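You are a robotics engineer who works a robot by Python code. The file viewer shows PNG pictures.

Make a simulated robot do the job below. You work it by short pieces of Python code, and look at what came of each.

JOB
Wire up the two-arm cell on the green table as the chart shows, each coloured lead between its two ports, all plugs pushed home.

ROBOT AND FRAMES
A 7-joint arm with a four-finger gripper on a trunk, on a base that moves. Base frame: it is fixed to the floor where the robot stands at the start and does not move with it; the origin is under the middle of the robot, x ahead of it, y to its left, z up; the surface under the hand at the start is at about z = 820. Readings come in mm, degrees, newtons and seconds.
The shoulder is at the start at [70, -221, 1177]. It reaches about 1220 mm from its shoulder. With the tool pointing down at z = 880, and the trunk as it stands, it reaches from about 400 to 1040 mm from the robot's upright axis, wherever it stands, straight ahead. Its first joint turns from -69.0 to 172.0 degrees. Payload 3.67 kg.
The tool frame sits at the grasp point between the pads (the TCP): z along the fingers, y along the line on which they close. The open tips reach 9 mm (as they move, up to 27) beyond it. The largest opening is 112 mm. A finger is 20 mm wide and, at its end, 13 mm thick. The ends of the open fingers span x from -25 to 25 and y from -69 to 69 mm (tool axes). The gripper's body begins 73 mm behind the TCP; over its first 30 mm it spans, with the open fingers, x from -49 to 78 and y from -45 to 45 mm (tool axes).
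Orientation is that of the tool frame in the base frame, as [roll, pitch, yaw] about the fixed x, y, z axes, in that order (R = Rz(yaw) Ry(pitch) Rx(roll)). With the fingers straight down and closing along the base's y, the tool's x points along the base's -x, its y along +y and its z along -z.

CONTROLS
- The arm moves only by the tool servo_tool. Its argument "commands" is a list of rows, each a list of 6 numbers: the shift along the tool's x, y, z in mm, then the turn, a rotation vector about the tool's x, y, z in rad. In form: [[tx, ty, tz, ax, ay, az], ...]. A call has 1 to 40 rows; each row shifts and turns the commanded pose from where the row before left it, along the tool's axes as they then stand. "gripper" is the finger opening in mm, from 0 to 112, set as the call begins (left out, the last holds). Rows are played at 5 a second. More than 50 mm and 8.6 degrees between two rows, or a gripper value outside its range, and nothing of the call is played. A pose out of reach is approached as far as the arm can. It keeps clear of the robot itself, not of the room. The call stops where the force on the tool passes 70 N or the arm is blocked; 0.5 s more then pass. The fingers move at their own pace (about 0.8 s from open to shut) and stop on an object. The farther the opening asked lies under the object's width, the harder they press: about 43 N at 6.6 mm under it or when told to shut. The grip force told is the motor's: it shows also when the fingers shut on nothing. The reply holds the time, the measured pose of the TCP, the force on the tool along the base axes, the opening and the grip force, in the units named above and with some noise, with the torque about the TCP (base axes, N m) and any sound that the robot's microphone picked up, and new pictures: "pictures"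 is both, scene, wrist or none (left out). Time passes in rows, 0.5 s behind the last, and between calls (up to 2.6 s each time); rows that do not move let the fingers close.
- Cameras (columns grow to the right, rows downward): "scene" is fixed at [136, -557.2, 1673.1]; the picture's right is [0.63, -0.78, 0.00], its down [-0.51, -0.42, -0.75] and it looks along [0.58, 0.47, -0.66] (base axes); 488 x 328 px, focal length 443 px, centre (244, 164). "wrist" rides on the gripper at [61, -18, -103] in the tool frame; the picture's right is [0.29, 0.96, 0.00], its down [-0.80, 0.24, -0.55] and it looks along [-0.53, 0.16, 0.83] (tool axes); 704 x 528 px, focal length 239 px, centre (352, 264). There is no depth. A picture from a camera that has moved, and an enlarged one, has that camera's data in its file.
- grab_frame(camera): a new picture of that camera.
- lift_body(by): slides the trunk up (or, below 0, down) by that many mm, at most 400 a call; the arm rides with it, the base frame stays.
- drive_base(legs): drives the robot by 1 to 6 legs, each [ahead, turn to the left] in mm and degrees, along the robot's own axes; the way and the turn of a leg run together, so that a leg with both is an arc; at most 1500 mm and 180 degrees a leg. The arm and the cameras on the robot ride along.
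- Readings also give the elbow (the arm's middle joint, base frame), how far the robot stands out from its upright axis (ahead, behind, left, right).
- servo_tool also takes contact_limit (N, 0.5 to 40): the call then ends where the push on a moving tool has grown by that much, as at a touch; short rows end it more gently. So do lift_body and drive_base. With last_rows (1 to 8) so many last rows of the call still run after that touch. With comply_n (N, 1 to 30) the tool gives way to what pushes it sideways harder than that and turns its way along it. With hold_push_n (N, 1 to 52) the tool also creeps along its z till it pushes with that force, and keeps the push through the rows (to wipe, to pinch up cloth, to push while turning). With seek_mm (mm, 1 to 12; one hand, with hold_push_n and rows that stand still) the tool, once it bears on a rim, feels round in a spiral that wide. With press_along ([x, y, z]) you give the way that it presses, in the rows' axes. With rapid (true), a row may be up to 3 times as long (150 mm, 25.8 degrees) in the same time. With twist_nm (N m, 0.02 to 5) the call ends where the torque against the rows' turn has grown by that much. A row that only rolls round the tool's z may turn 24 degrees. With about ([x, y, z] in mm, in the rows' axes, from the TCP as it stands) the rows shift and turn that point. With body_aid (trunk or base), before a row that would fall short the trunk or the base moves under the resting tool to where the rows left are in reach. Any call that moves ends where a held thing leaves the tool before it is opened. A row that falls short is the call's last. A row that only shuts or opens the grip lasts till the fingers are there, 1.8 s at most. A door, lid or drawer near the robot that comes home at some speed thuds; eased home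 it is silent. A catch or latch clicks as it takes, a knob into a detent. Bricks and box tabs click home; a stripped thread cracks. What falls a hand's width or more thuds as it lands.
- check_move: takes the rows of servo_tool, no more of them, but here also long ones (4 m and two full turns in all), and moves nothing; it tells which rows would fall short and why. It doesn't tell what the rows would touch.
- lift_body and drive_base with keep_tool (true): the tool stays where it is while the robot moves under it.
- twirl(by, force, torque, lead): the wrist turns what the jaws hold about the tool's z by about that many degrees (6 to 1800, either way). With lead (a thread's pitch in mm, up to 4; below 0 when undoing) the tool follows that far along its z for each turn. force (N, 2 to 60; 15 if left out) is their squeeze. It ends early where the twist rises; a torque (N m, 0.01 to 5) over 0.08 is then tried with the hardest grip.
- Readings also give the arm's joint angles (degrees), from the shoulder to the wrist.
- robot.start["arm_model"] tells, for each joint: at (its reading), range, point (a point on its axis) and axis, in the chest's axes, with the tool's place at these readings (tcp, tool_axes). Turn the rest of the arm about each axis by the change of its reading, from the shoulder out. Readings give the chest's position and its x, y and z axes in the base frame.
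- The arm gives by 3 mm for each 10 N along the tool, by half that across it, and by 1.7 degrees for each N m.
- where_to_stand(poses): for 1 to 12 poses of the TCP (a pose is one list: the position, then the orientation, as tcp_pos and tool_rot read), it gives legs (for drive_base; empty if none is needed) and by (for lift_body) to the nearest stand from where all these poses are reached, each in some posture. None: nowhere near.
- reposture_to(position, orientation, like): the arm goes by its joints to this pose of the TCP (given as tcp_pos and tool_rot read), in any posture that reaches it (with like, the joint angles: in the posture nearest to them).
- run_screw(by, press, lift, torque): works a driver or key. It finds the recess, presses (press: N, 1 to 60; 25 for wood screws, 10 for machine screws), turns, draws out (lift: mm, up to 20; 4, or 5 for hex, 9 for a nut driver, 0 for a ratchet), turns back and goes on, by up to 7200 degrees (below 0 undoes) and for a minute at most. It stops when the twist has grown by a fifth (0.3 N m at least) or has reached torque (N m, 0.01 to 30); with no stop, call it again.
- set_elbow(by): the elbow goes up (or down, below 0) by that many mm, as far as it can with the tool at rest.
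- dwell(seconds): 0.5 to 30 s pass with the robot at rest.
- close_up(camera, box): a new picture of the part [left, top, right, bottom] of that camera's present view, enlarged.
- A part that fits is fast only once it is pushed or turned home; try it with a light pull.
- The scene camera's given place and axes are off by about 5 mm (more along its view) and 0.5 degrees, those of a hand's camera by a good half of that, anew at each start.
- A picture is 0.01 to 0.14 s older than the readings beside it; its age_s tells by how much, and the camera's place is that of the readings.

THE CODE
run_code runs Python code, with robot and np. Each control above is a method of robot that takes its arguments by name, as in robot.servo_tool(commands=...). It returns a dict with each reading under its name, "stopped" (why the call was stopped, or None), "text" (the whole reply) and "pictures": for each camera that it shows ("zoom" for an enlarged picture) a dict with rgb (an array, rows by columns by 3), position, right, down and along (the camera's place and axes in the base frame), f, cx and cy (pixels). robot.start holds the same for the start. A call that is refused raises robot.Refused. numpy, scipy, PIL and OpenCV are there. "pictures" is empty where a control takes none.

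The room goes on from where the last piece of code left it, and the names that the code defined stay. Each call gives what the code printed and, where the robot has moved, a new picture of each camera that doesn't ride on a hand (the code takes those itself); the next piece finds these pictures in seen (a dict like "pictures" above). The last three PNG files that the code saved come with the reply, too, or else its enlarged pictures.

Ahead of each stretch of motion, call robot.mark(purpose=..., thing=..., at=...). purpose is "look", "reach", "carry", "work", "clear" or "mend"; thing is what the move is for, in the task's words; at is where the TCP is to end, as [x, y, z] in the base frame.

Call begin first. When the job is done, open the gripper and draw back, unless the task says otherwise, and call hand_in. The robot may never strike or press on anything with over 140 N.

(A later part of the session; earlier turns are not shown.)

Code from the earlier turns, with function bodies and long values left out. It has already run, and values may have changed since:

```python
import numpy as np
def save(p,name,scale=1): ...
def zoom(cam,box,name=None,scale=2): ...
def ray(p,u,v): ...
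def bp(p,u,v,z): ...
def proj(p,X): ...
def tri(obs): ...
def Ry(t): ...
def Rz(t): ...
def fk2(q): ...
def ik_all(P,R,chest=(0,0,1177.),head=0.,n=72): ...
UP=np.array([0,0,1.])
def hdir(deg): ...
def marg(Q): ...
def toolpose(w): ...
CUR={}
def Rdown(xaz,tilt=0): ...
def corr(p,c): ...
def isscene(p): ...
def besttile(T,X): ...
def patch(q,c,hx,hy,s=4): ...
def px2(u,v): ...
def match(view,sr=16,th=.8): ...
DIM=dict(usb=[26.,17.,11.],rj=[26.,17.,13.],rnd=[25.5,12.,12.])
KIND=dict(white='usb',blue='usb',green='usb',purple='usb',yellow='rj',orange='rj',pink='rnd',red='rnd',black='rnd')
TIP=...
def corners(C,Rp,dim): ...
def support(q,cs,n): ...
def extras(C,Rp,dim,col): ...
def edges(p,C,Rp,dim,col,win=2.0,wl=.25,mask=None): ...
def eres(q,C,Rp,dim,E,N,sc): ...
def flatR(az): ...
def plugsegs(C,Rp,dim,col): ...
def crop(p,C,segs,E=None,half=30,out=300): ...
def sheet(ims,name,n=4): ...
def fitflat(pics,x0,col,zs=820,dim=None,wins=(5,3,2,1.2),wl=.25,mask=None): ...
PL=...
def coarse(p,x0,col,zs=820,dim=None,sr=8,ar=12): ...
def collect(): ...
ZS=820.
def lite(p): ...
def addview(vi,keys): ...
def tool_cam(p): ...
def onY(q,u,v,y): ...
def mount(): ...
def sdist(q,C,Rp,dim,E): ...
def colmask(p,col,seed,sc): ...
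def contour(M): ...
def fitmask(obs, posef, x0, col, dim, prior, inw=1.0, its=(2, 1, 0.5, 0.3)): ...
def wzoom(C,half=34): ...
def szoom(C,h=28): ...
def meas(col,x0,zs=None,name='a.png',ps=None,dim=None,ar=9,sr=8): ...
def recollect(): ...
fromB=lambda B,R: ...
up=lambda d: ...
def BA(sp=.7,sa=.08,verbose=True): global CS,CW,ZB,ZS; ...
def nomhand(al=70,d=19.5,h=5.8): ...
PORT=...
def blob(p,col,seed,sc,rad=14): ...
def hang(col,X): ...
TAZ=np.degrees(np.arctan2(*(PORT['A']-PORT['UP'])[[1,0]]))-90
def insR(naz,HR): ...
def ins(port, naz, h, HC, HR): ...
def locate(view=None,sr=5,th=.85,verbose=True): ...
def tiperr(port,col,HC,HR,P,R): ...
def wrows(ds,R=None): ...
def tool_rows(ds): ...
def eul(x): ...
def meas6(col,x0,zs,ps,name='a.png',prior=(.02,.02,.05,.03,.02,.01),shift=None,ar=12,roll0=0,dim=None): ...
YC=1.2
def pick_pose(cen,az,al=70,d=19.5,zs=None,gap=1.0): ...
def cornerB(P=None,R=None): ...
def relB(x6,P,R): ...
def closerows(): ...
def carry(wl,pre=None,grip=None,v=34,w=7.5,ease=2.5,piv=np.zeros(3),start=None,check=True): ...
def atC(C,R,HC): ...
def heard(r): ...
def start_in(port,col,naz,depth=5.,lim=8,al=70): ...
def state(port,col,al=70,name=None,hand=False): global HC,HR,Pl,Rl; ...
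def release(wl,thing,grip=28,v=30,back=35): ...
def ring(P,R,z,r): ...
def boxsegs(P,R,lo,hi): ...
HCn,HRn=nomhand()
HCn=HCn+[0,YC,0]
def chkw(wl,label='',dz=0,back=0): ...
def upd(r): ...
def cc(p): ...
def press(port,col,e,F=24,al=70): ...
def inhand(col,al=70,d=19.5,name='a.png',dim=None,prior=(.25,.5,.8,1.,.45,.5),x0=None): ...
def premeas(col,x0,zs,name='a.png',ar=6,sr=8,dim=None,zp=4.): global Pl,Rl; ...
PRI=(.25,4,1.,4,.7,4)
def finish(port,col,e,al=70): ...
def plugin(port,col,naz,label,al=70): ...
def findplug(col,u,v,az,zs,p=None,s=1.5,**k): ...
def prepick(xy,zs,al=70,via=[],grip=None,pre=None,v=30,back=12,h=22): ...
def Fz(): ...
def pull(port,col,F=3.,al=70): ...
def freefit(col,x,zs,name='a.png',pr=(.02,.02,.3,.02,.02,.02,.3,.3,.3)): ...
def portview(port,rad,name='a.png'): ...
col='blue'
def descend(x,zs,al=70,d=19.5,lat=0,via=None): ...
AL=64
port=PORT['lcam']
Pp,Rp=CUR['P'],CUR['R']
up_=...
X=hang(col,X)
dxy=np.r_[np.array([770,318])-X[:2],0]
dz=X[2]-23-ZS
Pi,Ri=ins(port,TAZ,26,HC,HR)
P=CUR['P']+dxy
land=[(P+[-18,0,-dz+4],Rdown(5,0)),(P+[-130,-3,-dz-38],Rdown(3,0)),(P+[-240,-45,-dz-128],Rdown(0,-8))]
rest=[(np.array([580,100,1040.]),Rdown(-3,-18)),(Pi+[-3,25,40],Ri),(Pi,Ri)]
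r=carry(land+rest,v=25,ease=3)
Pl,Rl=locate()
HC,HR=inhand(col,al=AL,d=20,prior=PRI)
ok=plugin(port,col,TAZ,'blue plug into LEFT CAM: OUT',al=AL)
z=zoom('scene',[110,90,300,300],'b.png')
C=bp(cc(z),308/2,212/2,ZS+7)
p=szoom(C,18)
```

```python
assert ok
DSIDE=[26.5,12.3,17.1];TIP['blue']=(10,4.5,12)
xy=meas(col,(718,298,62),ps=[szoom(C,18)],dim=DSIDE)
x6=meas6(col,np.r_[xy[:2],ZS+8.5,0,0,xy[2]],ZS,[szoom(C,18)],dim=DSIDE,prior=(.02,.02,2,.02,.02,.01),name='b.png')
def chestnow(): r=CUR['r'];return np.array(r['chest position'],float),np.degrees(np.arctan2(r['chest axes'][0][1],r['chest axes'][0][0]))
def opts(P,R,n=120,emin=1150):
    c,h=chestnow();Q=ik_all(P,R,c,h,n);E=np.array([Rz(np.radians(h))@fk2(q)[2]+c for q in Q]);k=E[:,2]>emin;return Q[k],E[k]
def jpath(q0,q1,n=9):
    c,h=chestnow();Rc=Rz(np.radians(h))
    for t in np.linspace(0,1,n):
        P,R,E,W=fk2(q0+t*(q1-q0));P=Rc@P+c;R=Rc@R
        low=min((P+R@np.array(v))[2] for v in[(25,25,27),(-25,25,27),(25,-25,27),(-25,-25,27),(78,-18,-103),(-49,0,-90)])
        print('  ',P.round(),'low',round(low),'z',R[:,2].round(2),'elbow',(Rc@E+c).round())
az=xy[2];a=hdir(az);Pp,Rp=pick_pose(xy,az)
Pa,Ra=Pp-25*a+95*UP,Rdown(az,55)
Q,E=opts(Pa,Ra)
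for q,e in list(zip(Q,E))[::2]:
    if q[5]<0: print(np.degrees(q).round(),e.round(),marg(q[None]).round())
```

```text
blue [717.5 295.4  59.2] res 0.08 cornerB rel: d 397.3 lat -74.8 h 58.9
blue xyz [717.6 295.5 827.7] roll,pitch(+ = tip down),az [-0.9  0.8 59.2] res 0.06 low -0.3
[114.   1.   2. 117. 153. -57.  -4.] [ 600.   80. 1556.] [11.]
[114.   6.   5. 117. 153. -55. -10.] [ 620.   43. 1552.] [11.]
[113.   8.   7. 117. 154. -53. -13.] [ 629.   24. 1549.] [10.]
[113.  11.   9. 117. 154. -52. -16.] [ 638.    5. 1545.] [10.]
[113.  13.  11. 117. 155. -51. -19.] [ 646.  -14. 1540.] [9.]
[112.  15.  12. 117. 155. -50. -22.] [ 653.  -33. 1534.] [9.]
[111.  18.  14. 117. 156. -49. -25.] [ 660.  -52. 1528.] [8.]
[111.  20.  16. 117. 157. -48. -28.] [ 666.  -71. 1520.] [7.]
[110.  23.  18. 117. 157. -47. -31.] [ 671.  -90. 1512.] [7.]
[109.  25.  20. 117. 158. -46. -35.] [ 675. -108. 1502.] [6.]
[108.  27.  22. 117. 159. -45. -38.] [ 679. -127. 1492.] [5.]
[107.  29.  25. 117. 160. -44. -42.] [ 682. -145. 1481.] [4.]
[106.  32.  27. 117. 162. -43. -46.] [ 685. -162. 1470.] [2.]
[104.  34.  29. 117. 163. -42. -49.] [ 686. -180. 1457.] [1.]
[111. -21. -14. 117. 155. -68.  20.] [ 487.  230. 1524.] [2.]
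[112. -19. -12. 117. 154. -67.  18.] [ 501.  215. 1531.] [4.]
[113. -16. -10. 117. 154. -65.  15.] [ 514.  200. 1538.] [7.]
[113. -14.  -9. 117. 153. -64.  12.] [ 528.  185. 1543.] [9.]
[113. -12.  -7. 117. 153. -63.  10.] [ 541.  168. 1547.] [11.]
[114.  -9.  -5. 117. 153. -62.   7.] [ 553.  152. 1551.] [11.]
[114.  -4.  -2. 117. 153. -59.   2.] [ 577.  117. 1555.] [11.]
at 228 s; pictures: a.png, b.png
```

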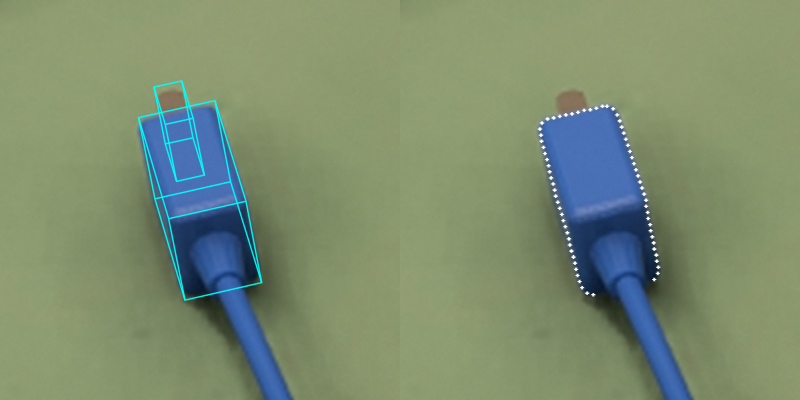

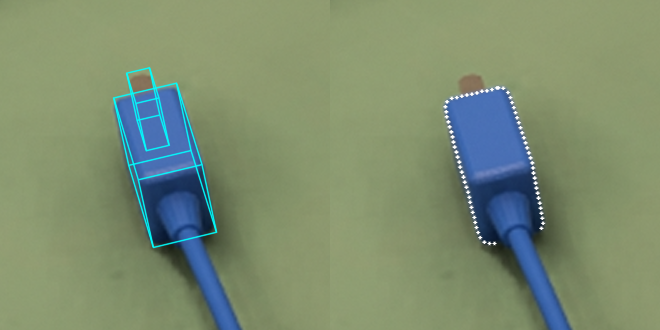

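```python
Q,E=opts(Pp,Rp,n=72)
for q,e in list(zip(Q,E))[::3]: print(np.degrees(q).round(),e.round(),marg(q[None]).round())
q0=np.radians(CUR['r']['joint angles'])
P,R=CUR['P'],CUR['R'];Pw=P-45*R[:,2]+[8,35,95];Rw_=Rdown(5,-15)
Qw,Ew=opts(Pw,Rw_);qw=Qw[np.abs(Qw-q0).sum(1).argmin()];print(np.degrees(qw).round())
Q,E=opts(Pa,Ra);like=np.radians([111,18,14,117,156,-49,-25]);q1=Q[np.abs(Q-like).sum(1).argmin()]
jpath(qw,q1)
save(CUR['w'],'a.png',.3)
```

```text
[ 97.   0.   1. 104. 152. -76.  -5.] [ 623.   99. 1409.] [12.]
[ 97.   8.   8. 104. 148. -72. -12.] [ 652.   42. 1403.] [16.]
[ 96.  12.  11. 104. -33.  69. 164.] [ 664.   12. 1397.] [8.]
[ 94.  19.  18. 104. 144. -65. -23.] [ 681.  -48. 1380.] [20.]
[ 93.  22.  22. 104. -37.  62. 153.] [ 686.  -78. 1368.] [19.]
[ 89.  29.  30. 104. 141. -57. -34.] [ 691. -136. 1339.] [23.]
[ 87.  32.  35. 104. -40.  55. 142.] [ 690. -163. 1322.] [30.]
[ 81.  38.  44. 104. 139. -49. -46.] [ 681. -215. 1285.] [25.]
[ 77.  41.  50. 104. -41.  47. 130.] [ 674. -239. 1264.] [40.]
[ 68.  45.  62. 104. 140. -41. -59.] [ 652. -282. 1220.] [24.]
[ 63.  47.  69. 104. -39.  39. 116.] [ 639. -300. 1197.] [40.]
[  94.  -22.  -19.  104.  -14.   85. -162.] [ 502.  245. 1376.] [1.]
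[ 96. -15. -12. 104. 161. -82.  11.] [ 547.  203. 1395.] [3.]
[ 97.  -7.  -5. 104. 156. -79.   3.] [ 588.  154. 1406.] [8.]
[135.  39.   6. 120. 128.  40.  52.]
   [ 646.  -42. 1027.] low 995 z [-0.3 -0.  -1. ] elbow [ 603. -285. 1642.]
   [ 653.    5. 1008.] low 974 z [-0.2  0.1 -1. ] elbow [ 615. -255. 1635.]
   [660.  50. 992.] low 958 z [-0.1  0.2 -1. ] elbow [ 625. -226. 1627.]
   [668.  94. 979.] low 942 z [-0.1  0.3 -0.9] elbow [ 634. -196. 1615.]
   [675. 135. 968.] low 928 z [ 0.   0.5 -0.9] elbow [ 643. -167. 1602.]
   [682. 171. 960.] low 918 z [ 0.1  0.6 -0.8] elbow [ 649. -138. 1586.]
   [687. 204. 954.] low 912 z [ 0.2  0.6 -0.8] elbow [ 654. -109. 1568.]
   [691. 232. 950.] low 910 z [ 0.3  0.7 -0.7] elbow [ 658.  -80. 1549.]
   [692. 255. 948.] low 912 z [ 0.4  0.7 -0.6] elbow [ 660.  -52. 1528.]
at 228 s; pictures: a.png
```

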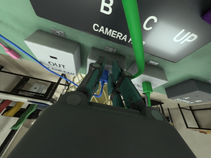

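```python
def jwps(q0,q1,ts):
    c,h=chestnow();Rc=Rz(np.radians(h));return [(Rc@fk2(q0+t*(q1-q0))[0]+c,Rc@fk2(q0+t*(q1-q0))[1]) for t in ts]
vi=[(P-45*R[:,2],R),(Pw,Rw_)]+[(p+[0,0,15],R_) for p,R_ in jwps(qw,q1,[.3,.6,.9])]
robot.mark(purpose='reach',thing='blue lead, second plug',at=Pp.round().tolist())
r=prepick(xy,ZS,via=vi,grip=26,pre=wrows([[0,0,-.6],[0,0,0]]),v=34,h=26);print(r['elbow'])
save(CUR['w'],'b.png',1.2);z=zoom('scene',[110,90,340,300],'c.png')
x=premeas(col,xy,ZS,dim=DSIDE)
```

```text
t 234.5 P [697.9, 263.1, 878.7] rot [-179.9, -69.7, 58.7] F [-0.4, 0.9, 0.5] M [0.01, -0.02, -0.04] open 26.1 0.0 q [99.8, -5.1, -4.0, 108.3, 154.8, -79.5, 0.8] stop None
  rows 24 err [-1.2 -2.5 -0.1] []
[597.5, 136.4, 1431.3]
locate [] shift [0.0, -0.0, 0.0] rot [0.0, 0.0, 0.0] med None
blue [717.  293.2  60.2   1.2] res 0.09 corner B: d 32.4 lat 0.8 h 25.6
at 234 s; pictures: scene, b.png, c.png, a.png
```

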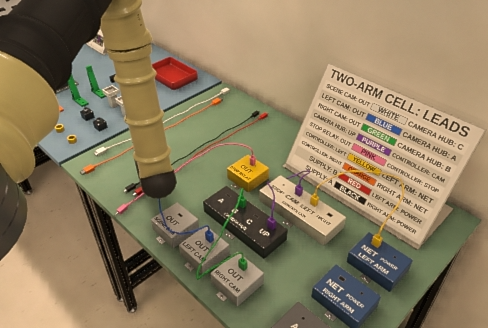

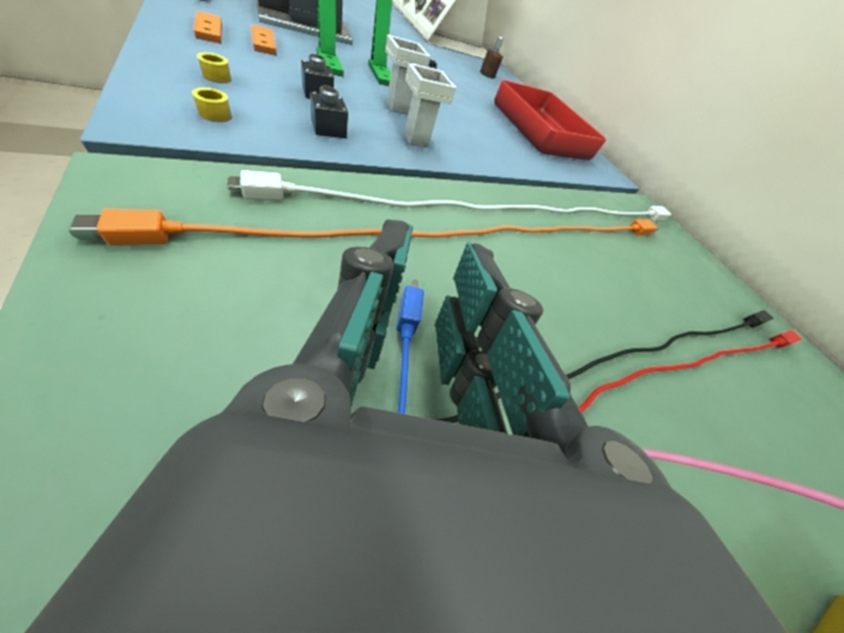

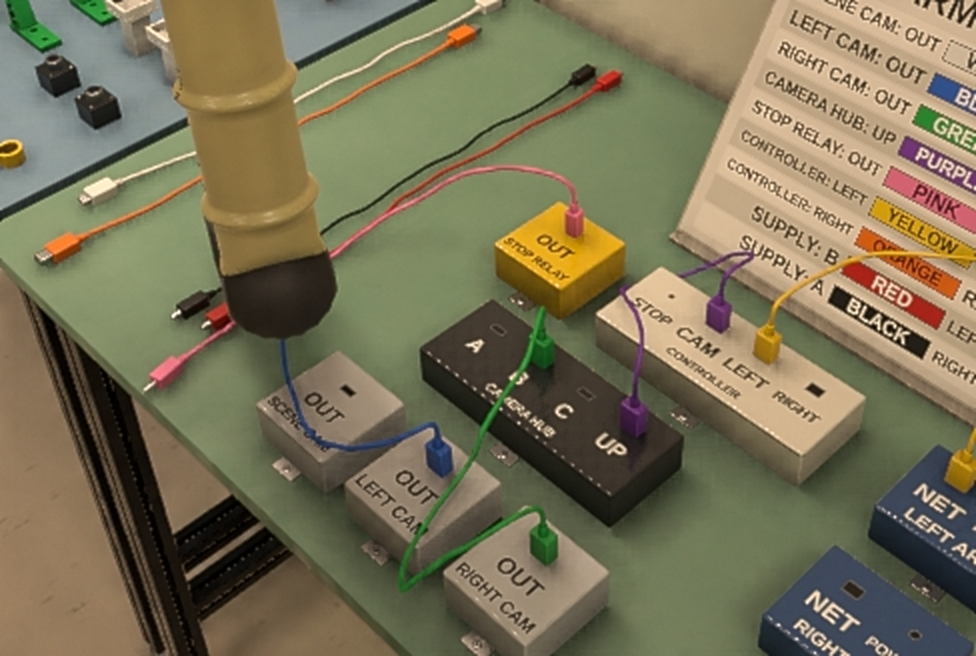

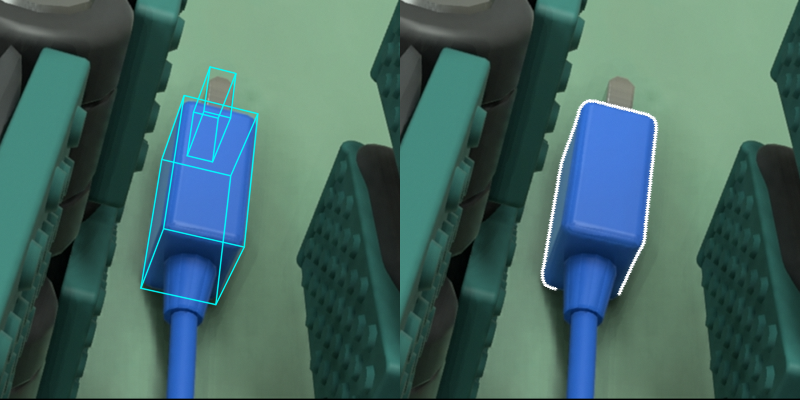

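```python
r=descend(x,ZS,d=19.)
x=premeas(col,x[:3],ZS,name='b.png',dim=DSIDE)
```

```text
t 237.7 P [707.6, 273.6, 853.0] rot [179.8, -70.5, 60.7] F [1.1, -0.3, 2.5] M [0.06, -0.02, -0.02] open 25.6 0.2 q [96.2, -5.3, -4.4, 103.2, 153.7, -78.8, 1.3] stop stopped in row 13: the force on the tool changed by as much as was asked; the commanded pose now lies on the row's line, as far along as the tool got
locate [] shift [0.0, 0.0, 0.0] rot [0.0, 0.0, 0.0] med None
blue [717.9 293.5  59.9   1.3] res 0.05 corner B: d 18.3 lat -0.8 h -0.3
at 238 s; pictures: scene, b.png
```

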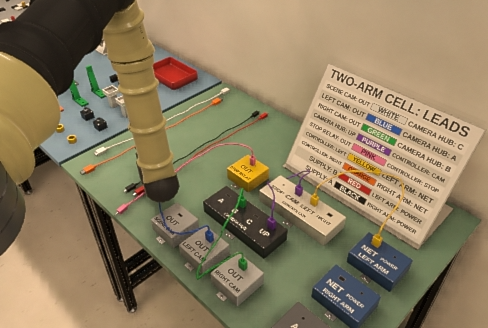

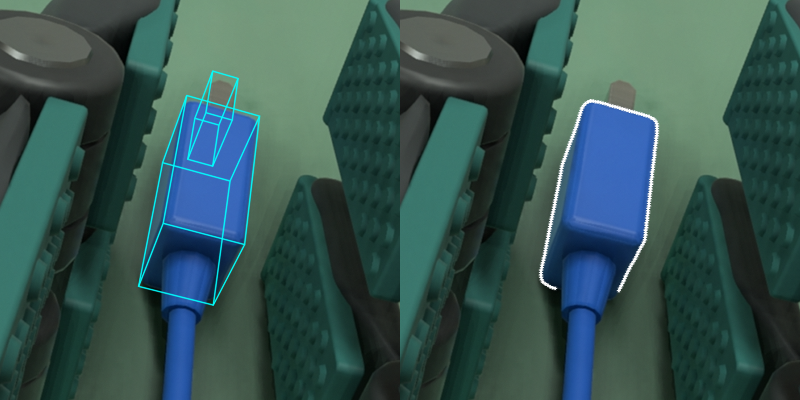

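```python
HC,HR=nomhand(70,19.,7.8);HC=HC+[0,1.,0]
port=PORT['A'];Pi,Ri=ins(port,90+TAZ,26,HC,HR);Pp,Rp=CUR['P'],CUR['R']
wl=[(Pp+[-4,-6,55],Rdown(60,62)),(np.array([610,170,1080.]),Rdown(65,15)),(np.array([525,10,1170.]),Rdown(75,-18)),(np.array([570,-5,1080.]),Rdown(82,-20)),(Pi+[-25,2,55],Ri),(Pi,Ri)]
robot.mark(purpose='carry',thing='blue lead, second plug',at=Pi.round().tolist())
r=carry(wl,pre=wrows([[0,0,1.],[0,0,0],[0,0,0]]),grip=2,v=34,ease=3);print(r['elbow'])
save(CUR['w'],'b.png',1.2);z=zoom('scene',[110,110,340,310],'c.png')
def inhand(col,al=70,d=19.5,name='a.png',dim=None,prior=PRI,h=None):
    dim=dim or DIM[KIND[col]];C0,R0=nomhand(al,d,h or dim[2]/2-.5);C0=C0+[0,YC-.2,0]
    p=zoom('wrist',[300,190,410,290]);q=tool_cam(p);t=dim[2]/2
    sc=q['f']/((C0-q['position'])@q['along']);E=contour(colmask(p,col,proj(q,C0+R0@[-3,-dim[1]/2+3.3,t]),sc))
    pf=lambda x:(C0+R0@x[:3],R0@eul(x[3:]))
    uvc=proj(q,C0+R0@[0,0,t]);ax=proj(q,C0+R0@[10,0,t])-uvc;nn=np.array([ax[1],-ax[0]])/np.linalg.norm(ax)
    if nn[0]>0: nn=-nn
    E=E[(E-uvc)@nn<(dim[1]/2-5.5 if dim[1]>15 else -1.5)*sc]
    x,sel,e=fitmask([(q,E)],pf,np.zeros(6),col,dim,np.array(prior))
    C,Rp=pf(x);P,R=toolpose(p)
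    if name: sheet([crop(p,P+R@C,plugsegs(P+R@C,R@Rp,dim,col),None,28,400),crop(p,P+R@C,[],sel[0][1][::2],28,400)],name,2)
    print('in hand: along,lat,up,roll,pitch,yaw',x.round(2).tolist(),'res',round(e,2));return C,Rp
Pl,Rl=locate();HC,HR=inhand(col,d=19,dim=DSIDE,h=7.8,prior=(.25,4,3,4,2,4));tip=tiperr(port,col,HC,HR,Pl,Rl)
```

```text
t 244.8 P [729.3, 14.6, 921.3] rot [-179.7, 19.7, 84.1] F [0.0, 0.7, -0.1] M [-0.01, -0.01, 0.0] open 13.2 42.7 q [116.3, 20.7, 10.3, 104.7, 115.2, 41.1, -6.1] stop None
  rows 31 err [-0.3  1.6  1.1] []
[653.4, -84.9, 1573.6]
locate ['scam', 't1', 't14', 't15', 't17', 't18', 't24'] shift [-0.27, 1.18, -0.03] rot [0.03, -0.04, 0.01] med 0.03
in hand: along,lat,up,roll,pitch,yaw [-0.2, -0.1, 0.08, -0.0, -0.07, 0.04] res 0.22
tip-port (table axes) [-1.19, 3.15, 17.62] axis lean [-0.4, 0.3] n az 89.7
at 245 s; pictures: scene, b.png, c.png, a.png
```

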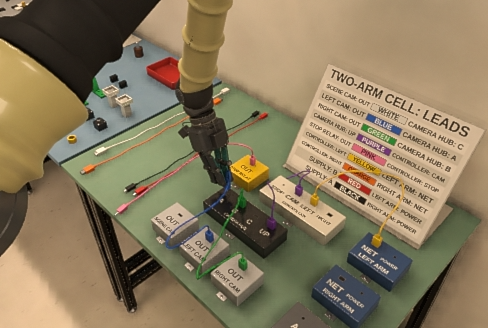

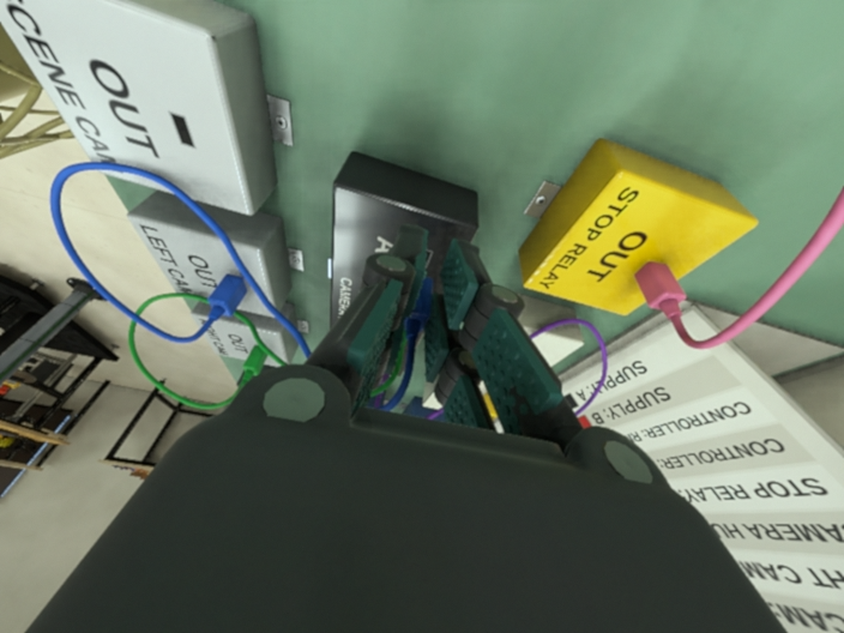

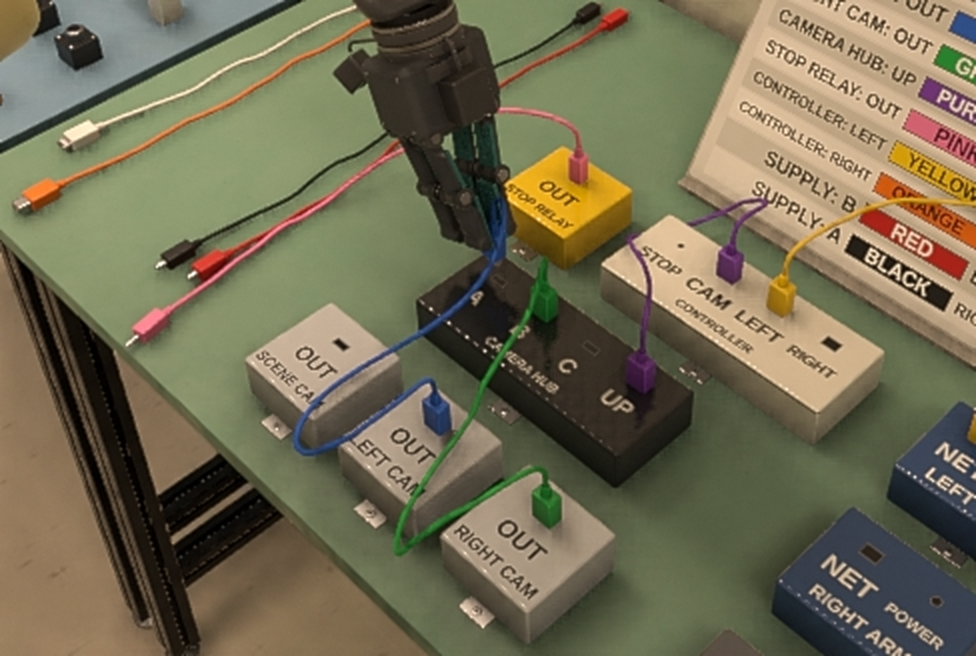

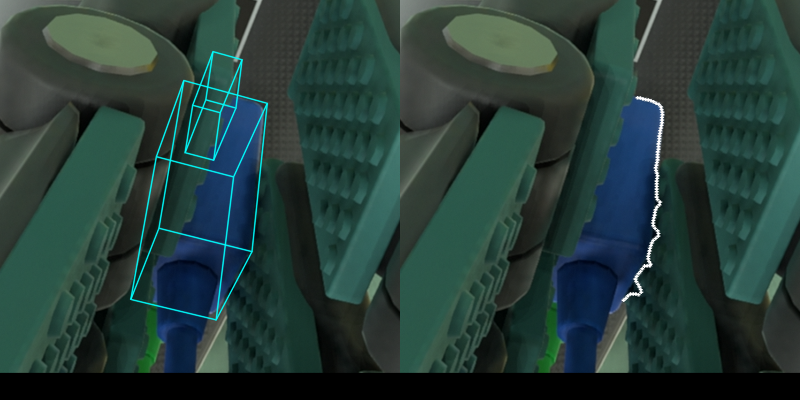

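```python
ok=plugin(port,col,90+TAZ,'blue plug into CAMERA HUB: A')
save(zoom('wrist',[290,150,430,290]),'c.png',1.)
save(szoom(port+[0,0,15],18),'b.png',1.5)
```

```text
start F [1.7, -0.2, 6.9] None []
tip-port (table axes) [0.4, -0.36, -4.15] axis lean [0.6, -0.4] n az 90.3
press F [1.9, -2.8, 24.8] M [-0.57, 0.04, 0.05] None ['heard: snap']
tip-port (table axes) [0.32, -0.3, -9.55] axis lean [0.7, -1.3] n az 90.3
pull F [2.63, -0.79, 0.82] []
pull F [1.22, -1.5, -2.06] []
tip-port (table axes) [0.38, -0.2, -9.46] axis lean [0.4, -0.3] n az 90.3
home
at 251 s; pictures: scene, c.png, b.png
```

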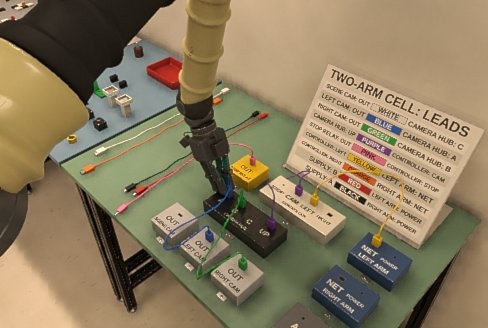

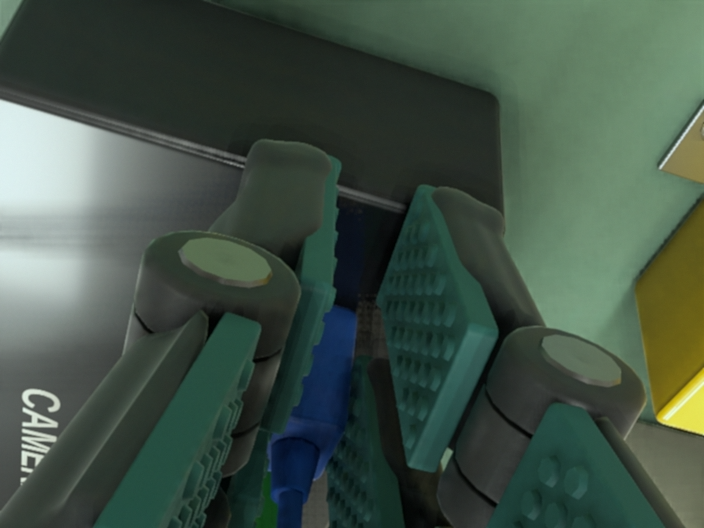

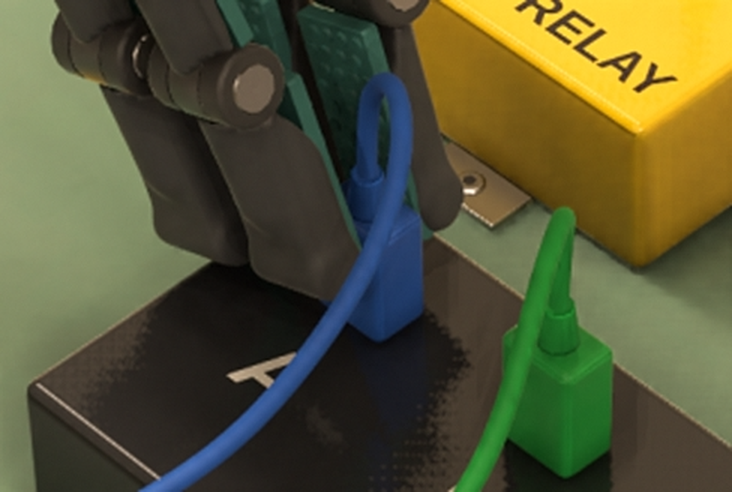

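```python
assert ok
col='pink';C=bp(cc(seen['scene']),121,209.5,ZS+6);xy=meas(col,(C[0],C[1],185),ps=[szoom(C,18)],ar=15,name=None)
az=xy[2];Pp,Rp=pick_pose(xy,az);P,R=CUR['P'],CUR['R']
robot.mark(purpose='reach',thing='pink lead, near plug',at=Pp.round().tolist())
r=prepick(xy,ZS,via=[(P-40*R[:,2],R),(np.array([700,80,1000.]),Rdown(110,-5)),(np.array([630,160,975.]),Rdown(165,45))],grip=23,pre=wrows([[0,0,-.8],[0,0,0]]),v=34);print(r['elbow'])
save(CUR['w'],'b.png',1.2);z=zoom('scene',[90,90,320,300],'c.png')
x=premeas(col,xy,ZS,sr=14,ar=12)
```

```text
pink [540. 194. 185.] res 0.16 cornerB rel: d 181.2 lat 228.7 h 59.5
t 256.9 P [576.4, 195.2, 875.3] rot [179.1, -70.2, -174.5] F [-0.4, -0.1, -0.4] M [-0.01, 0.03, 0.01] open 22.6 0.1 q [75.0, 31.3, 61.3, 75.1, 150.2, 89.6, -131.2] stop None
  rows 25 err [1.2 0.2 0.1] []
[673.7, -146.3, 1249.8]
locate ['t14', 't17'] shift [0.19, 0.78, -0.53] rot [-0.02, 0.02, -0.01] med 0.02
pink [540.1 193.9 182.2   0. ] res 0.16 corner B: d 33.1 lat -1.9 h 22.3
at 257 s; pictures: scene, b.png, c.png, a.png
```

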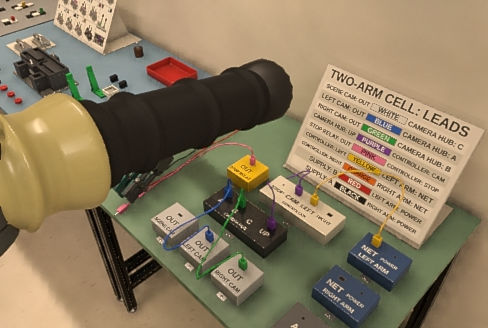

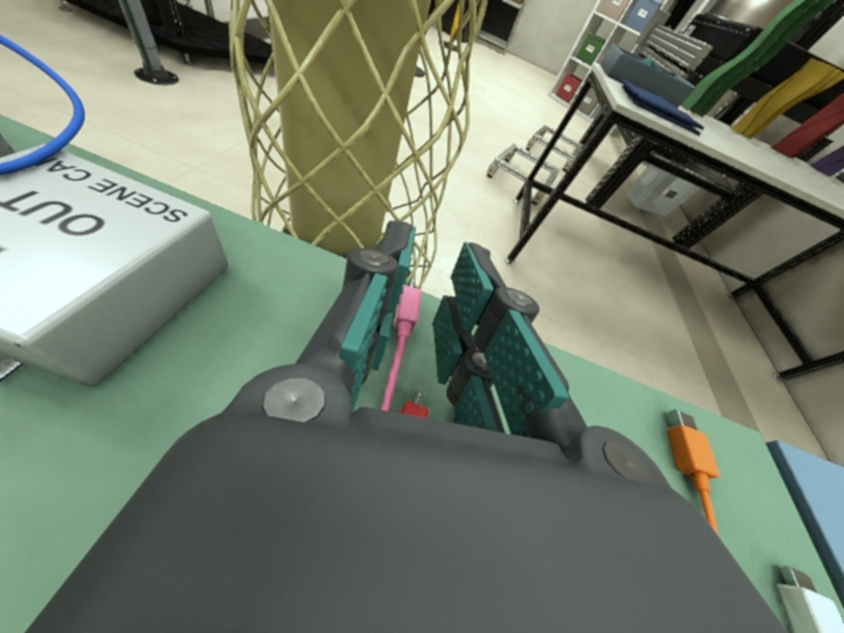

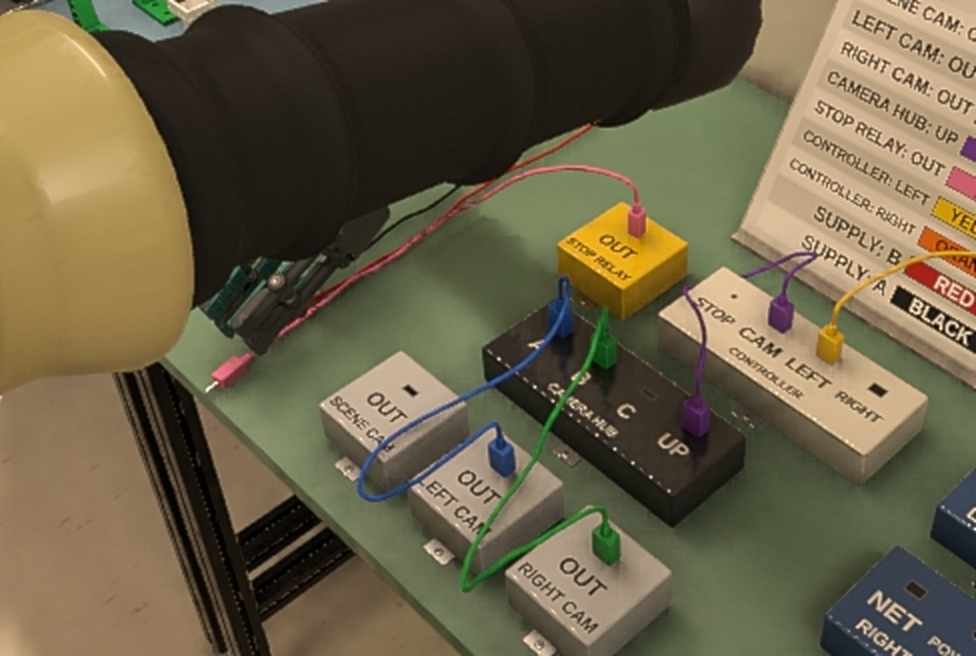

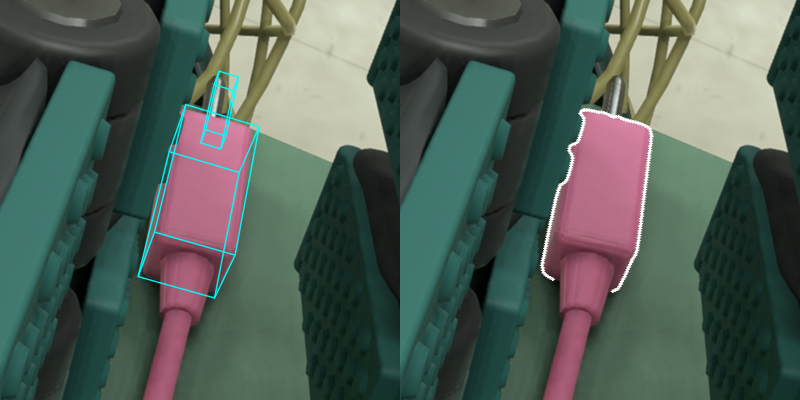

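```python
x[2]=185.5
r=descend(x,ZS,d=19.8)
x=premeas(col,x[:3],ZS,name='b.png')
```

```text
t 260.0 P [562.7, 193.3, 852.8] rot [-179.9, -70.0, -174.6] F [-0.6, 0.6, 1.4] M [0.04, 0.04, 0.02] open 22.6 0.0 q [73.4, 30.4, 60.9, 74.6, 148.9, 88.7, -131.9] stop stopped in row 13: the force on the tool changed by as much as was asked; the commanded pose now lies on the row's line, as far along as the tool got
locate [] shift [0.0, 0.0, 0.0] rot [0.0, 0.0, 0.0] med None
pink [538.  193.3 185.3   0.1] res 0.05 corner B: d 20.5 lat 0.5 h 1.1
at 260 s; pictures: scene, b.png
```

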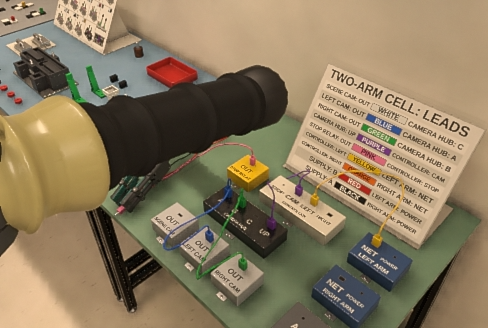

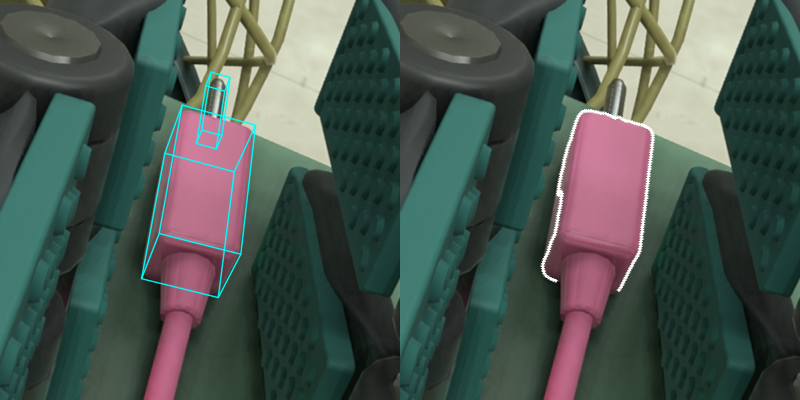

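```python
HC,HR=nomhand(70,20.3,5.7);HC=HC+[0,1.,0]
port=PORT['stop'];NAZ=190;Pi,Ri=ins(port,NAZ,45,HC,HR);Pp,Rp=CUR['P'],CUR['R']
wl=[(Pp+[8,0,55],Rdown(185,63)),(np.array([680,135,1120.]),Rdown(186,20)),(np.array([850,30,1220.]),Rdown(188,-10)),(np.array([915,-50,1120.]),Rdown(190,-20)),(Pi+[12,3,55],Ri),(Pi,Ri)]
robot.mark(purpose='carry',thing='pink lead, near plug',at=Pi.round().tolist())
r=carry(wl,pre=wrows([[0,0,.7],[0,0,0],[0,0,0]]),grip=2,v=36,ease=3);print(r['elbow'])
save(CUR['w'],'b.png',1.5);z=zoom('scene',[190,110,360,250],'c.png')
Pl,Rl=locate();HC,HR=inhand(col,d=20.3,prior=(.25,4,2,4,2,4));tip=tiperr(port,col,HC,HR,Pl,Rl)
```

```text
t 267.5 P [822.6, -104.7, 942.4] rot [180.0, 20.4, -170.1] F [-0.5, 0.6, 0.1] M [0.01, 0.03, 0.02] open 13.1 42.9 q [106.8, 71.1, 40.9, 111.6, 58.8, 49.3, -105.5] stop None
  rows 31 err [-1.1  0.   1.4] []
[573.7, -481.6, 1415.9]
locate ['right', 't1', 't2', 't3', 't4', 't10', 't24'] shift [0.49, 0.86, 0.31] rot [-0.04, 0.09, 0.08] med 0.02
in hand: along,lat,up,roll,pitch,yaw [-0.53, 0.08, -0.08, -0.0, -0.03, -0.03] res 0.07
tip-port (table axes) [-0.18, 0.87, 33.54] axis lean [0.4, 0.1] n az -164.2
at 268 s; pictures: scene, b.png, c.png, a.png
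```

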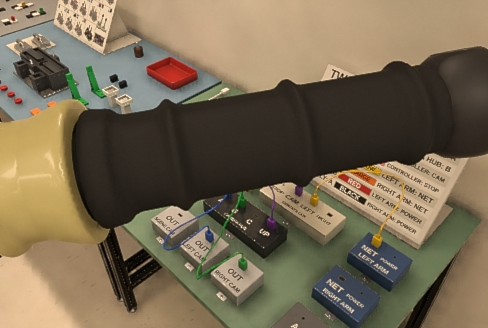

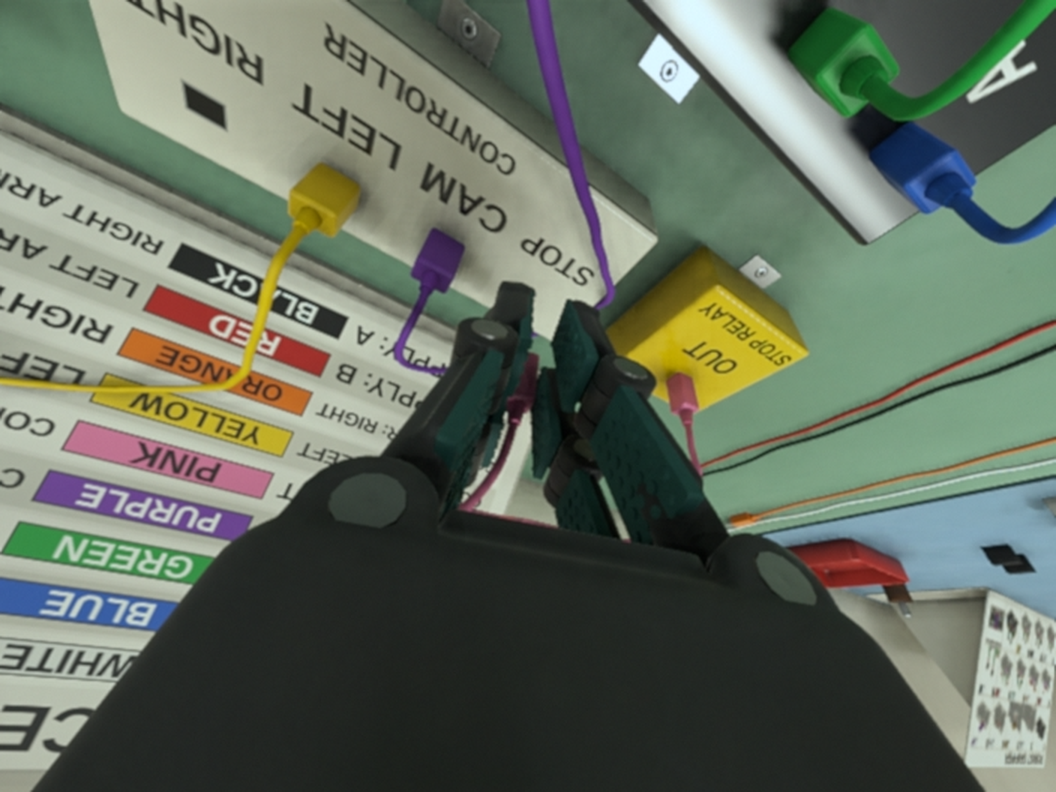

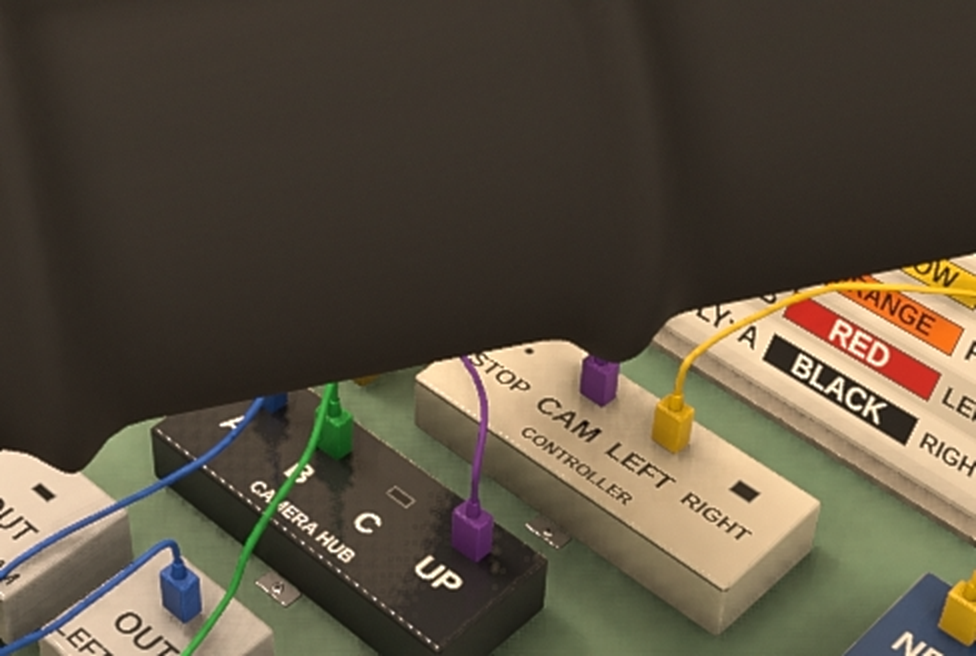

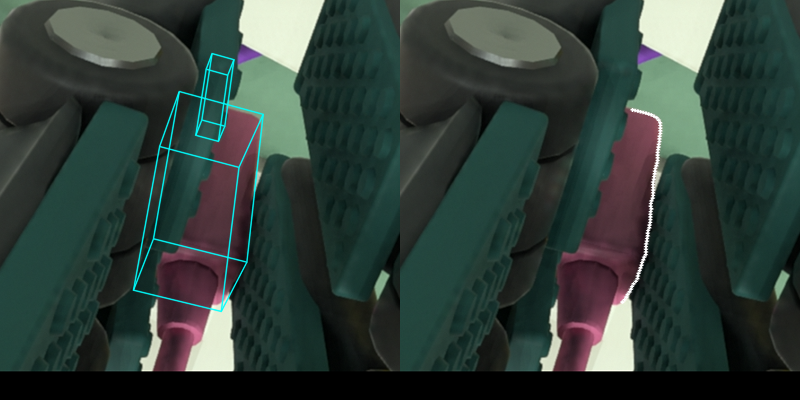

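```python
def cable3d(wpts,spoly,pw,ps):
    qw,qs=cc(pw),cc(ps);sp=np.array(spoly,float);t=np.linspace(0,len(sp)-1,300);sp=np.c_[np.interp(t,range(len(sp)),sp[:,0]),np.interp(t,range(len(sp)),sp[:,1])]
    out=[]
    for u,v in wpts:
        o,d=ray(qw,u,v);X=o+np.outer(np.arange(20,400,.5),d);D=np.linalg.norm(proj(qs,X)[:,None]-sp[None],axis=2).min(1);out.append(np.r_[X[D.argmin()],D.min()])
    return np.array(out)
cab=cable3d(np.array([(540,20),(556,100),(580,180),(598,235),(608,280)])/1.5,np.array([(472,505),(480,460),(486,420),(480,385),(466,355),(455,335)])/2,CUR['w'],z);print(cab)
Pf,Rf=ins(port,NAZ,0,HC,HR)
print('pad A corners at home',np.array([Pf+Rf@np.array([25,s*19.5+YC,27]) for s in(-1,1)]))
portview(port,2.9)
```

```text
[[ 746.7 -140.9  913.6    0.3]
 [ 758.7 -131.   904.4    0. ]
 [ 813.6  -91.6  784.9    0. ]
 [ 781.5 -102.8  907.9    0.1]
 [ 805.3  -81.1  886.8    0. ]]
pad A corners at home [[ 812.  -124.   861.5]
 [ 805.3  -85.6  861.5]]
at 268 s; pictures: a.png
```

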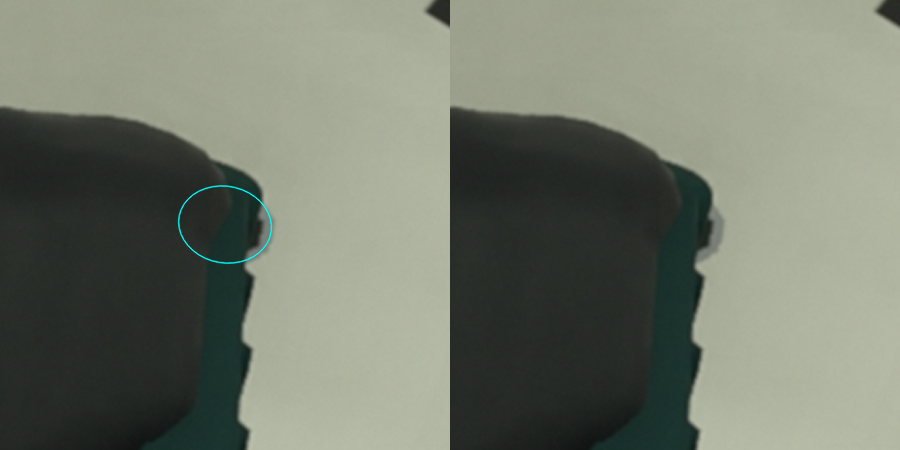

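```python
NAZ=205
robot.mark(purpose='work',thing='pink plug into CONTROLLER: STOP',at=ins(port,NAZ,0,HC,HR)[0].round().tolist())
r=carry([ins(port,NAZ-2,38,HC,HR),ins(port,NAZ,23,HC,HR)],v=8,w=5,piv=HC,start=(Pl,Rl),ease=1.5)
e=state(port,col);portview(port,2.9);save(CUR['w'],'b.png',1.2)
```

```text
t 269.0 P [826.7, -111.0, 918.4] rot [180.0, 20.0, -155.0] F [-0.1, -0.2, -0.5] M [0.02, 0.01, -0.04] open 13.1 43.1 q [106.7, 71.7, 38.3, 109.2, 62.1, 41.3, -123.7] stop None
  rows 6 err [0.7 0.2 0.2] []
tip-port (table axes) [0.31, 0.6, 9.87] axis lean [0.1, 0.1] n az -149.4
at 269 s; pictures: scene, a.png, b.png
```

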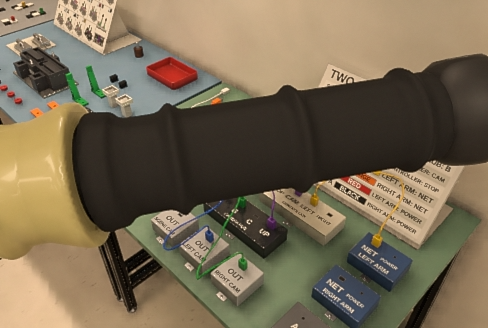

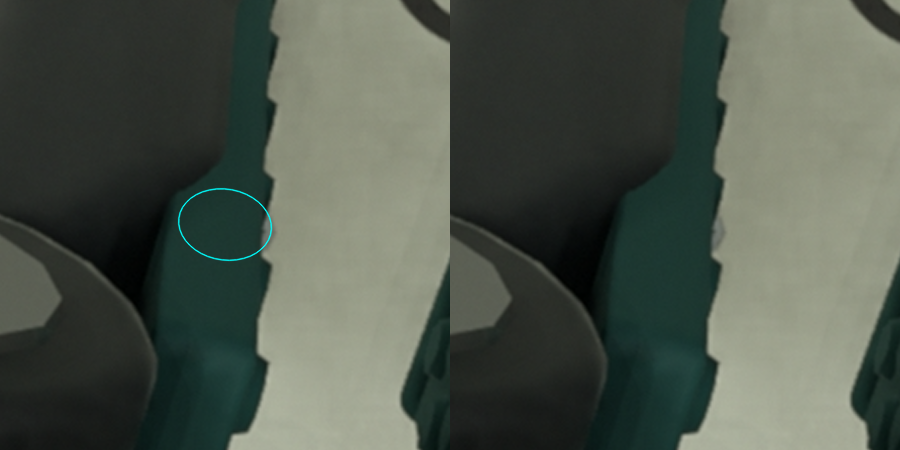

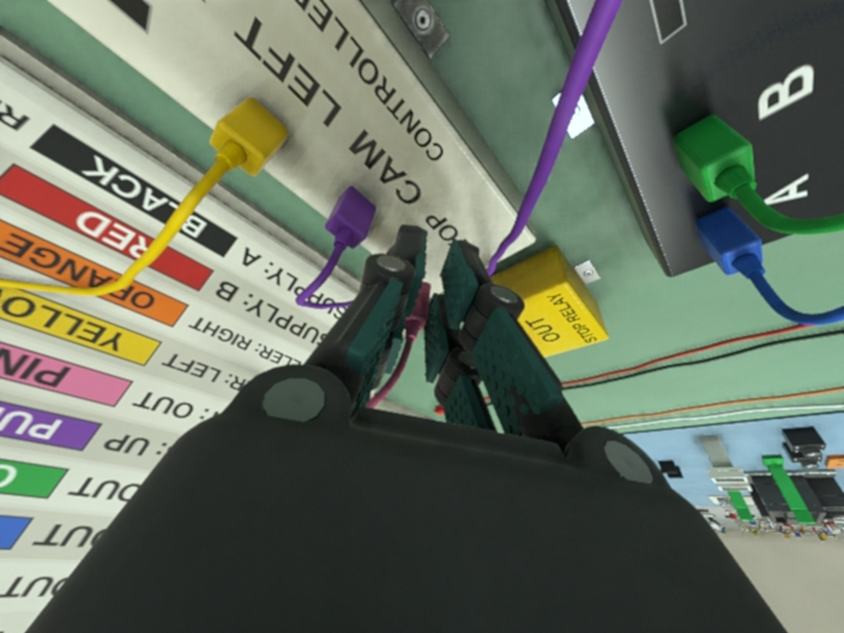

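```python
ok=plugin(port,col,NAZ,'pink plug into CONTROLLER: STOP')
save(CUR['w'],'b.png',1.2)
```

```text
start F [0.1, -0.5, 2.8] None []
tip-port (table axes) [0.34, 0.1, -7.27] axis lean [0.0, -0.1] n az -149.0
press F [0.2, -2.8, 19.9] M [0.06, -0.41, -0.07] None ['heard: snap']
tip-port (table axes) [0.32, 0.13, -13.74] axis lean [0.8, 0.2] n az -149.1
pull F [0.14, -1.46, 5.16] []
pull F [0.67, -0.01, -3.22] []
tip-port (table axes) [0.1, 0.01, -13.53] axis lean [-0.2, -0.3] n az -149.0
home
at 276 s; pictures: scene, b.png
```

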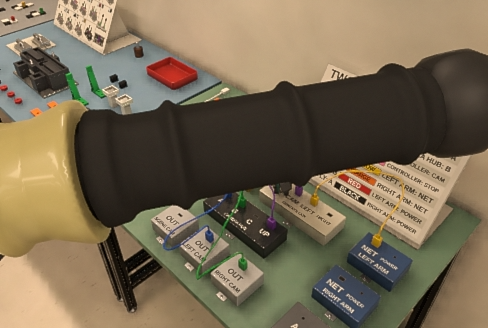

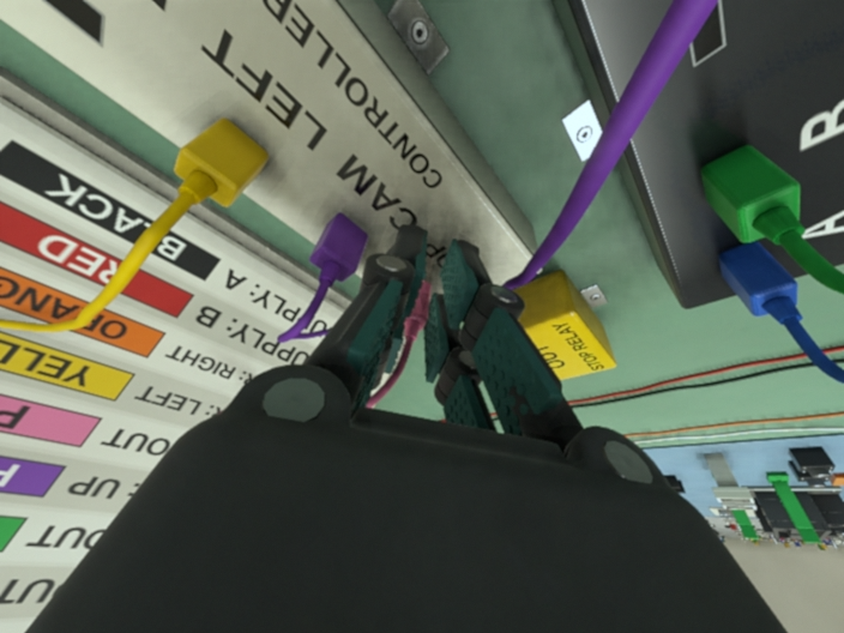

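```python
assert ok
col='red';xy=np.array(PL['redN']);az=xy[2];a=hdir(az);Pp,Rp=pick_pose(xy,az);P,R=CUR['P'],CUR['R']
vi=[(P-45*R[:,2],R),(np.array([775,-110,1030.]),Rdown(200,-12)),(np.array([710,90,1060.]),Rdown(185,25)),(np.array([675,200,965.]),Rdown(176,60))]
HCr=HCn.copy();Ir=ins(PORT['lapow'],170,26,HCr,HRn)
up_=[(Pp+[8,0,55],Rdown(az,63)),(np.array([680,200,1150.]),Rdown(175,35)),(np.array([660,170,1390.]),Rdown(175,22)),(np.array([570,-100,1450.]),Rdown(172,20)),(np.array([470,-385,1400.]),Rdown(168,20))]
land=[(np.array([465,-385,1345.]),Rdown(168,20)),(np.array([580,-395,1300.]),Rdown(165,15)),(np.array([720,-420,1200.]),Rdown(163,0)),(np.array([800,-440,1080.]),Rdown(165,-12)),Ir]
chkw(vi+[(Pp,Rp)]+up_+land)
robot.mark(purpose='reach',thing='red lead, near plug',at=Pp.round().tolist())
r=prepick(xy,ZS,via=vi,grip=20,pre=wrows([[0,0,-1.2],[0,0,0]]),v=36);print(r['elbow'])
save(CUR['w'],'b.png',1.2);z=zoom('scene',[190,110,420,300],'c.png')
x=premeas(col,xy,ZS,sr=10,ar=9)
```

```text
0 0 every row is in reach
t 280.9 P [648.6, 203.0, 875.0] rot [-180.0, -69.9, 174.3] F [0.0, 0.2, -0.5] M [0.01, 0.02, -0.03] open 19.8 0.1 q [70.7, 33.0, 70.0, 66.0, 150.0, 92.2, -127.8] stop None
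  rows 23 err [-1.  -0.6  0.5] []
[666.3, -166.9, 1226.7]
locate ['scam', 't14', 't17'] shift [0.38, -0.09, -0.58] rot [0.04, -0.01, -0.05] med 0.05
red [614.6 210.9 169.4   0. ] res 0.17 corner B: d 31.6 lat -0.7 h 23.1
at 281 s; pictures: scene, b.png, c.png, a.png
```

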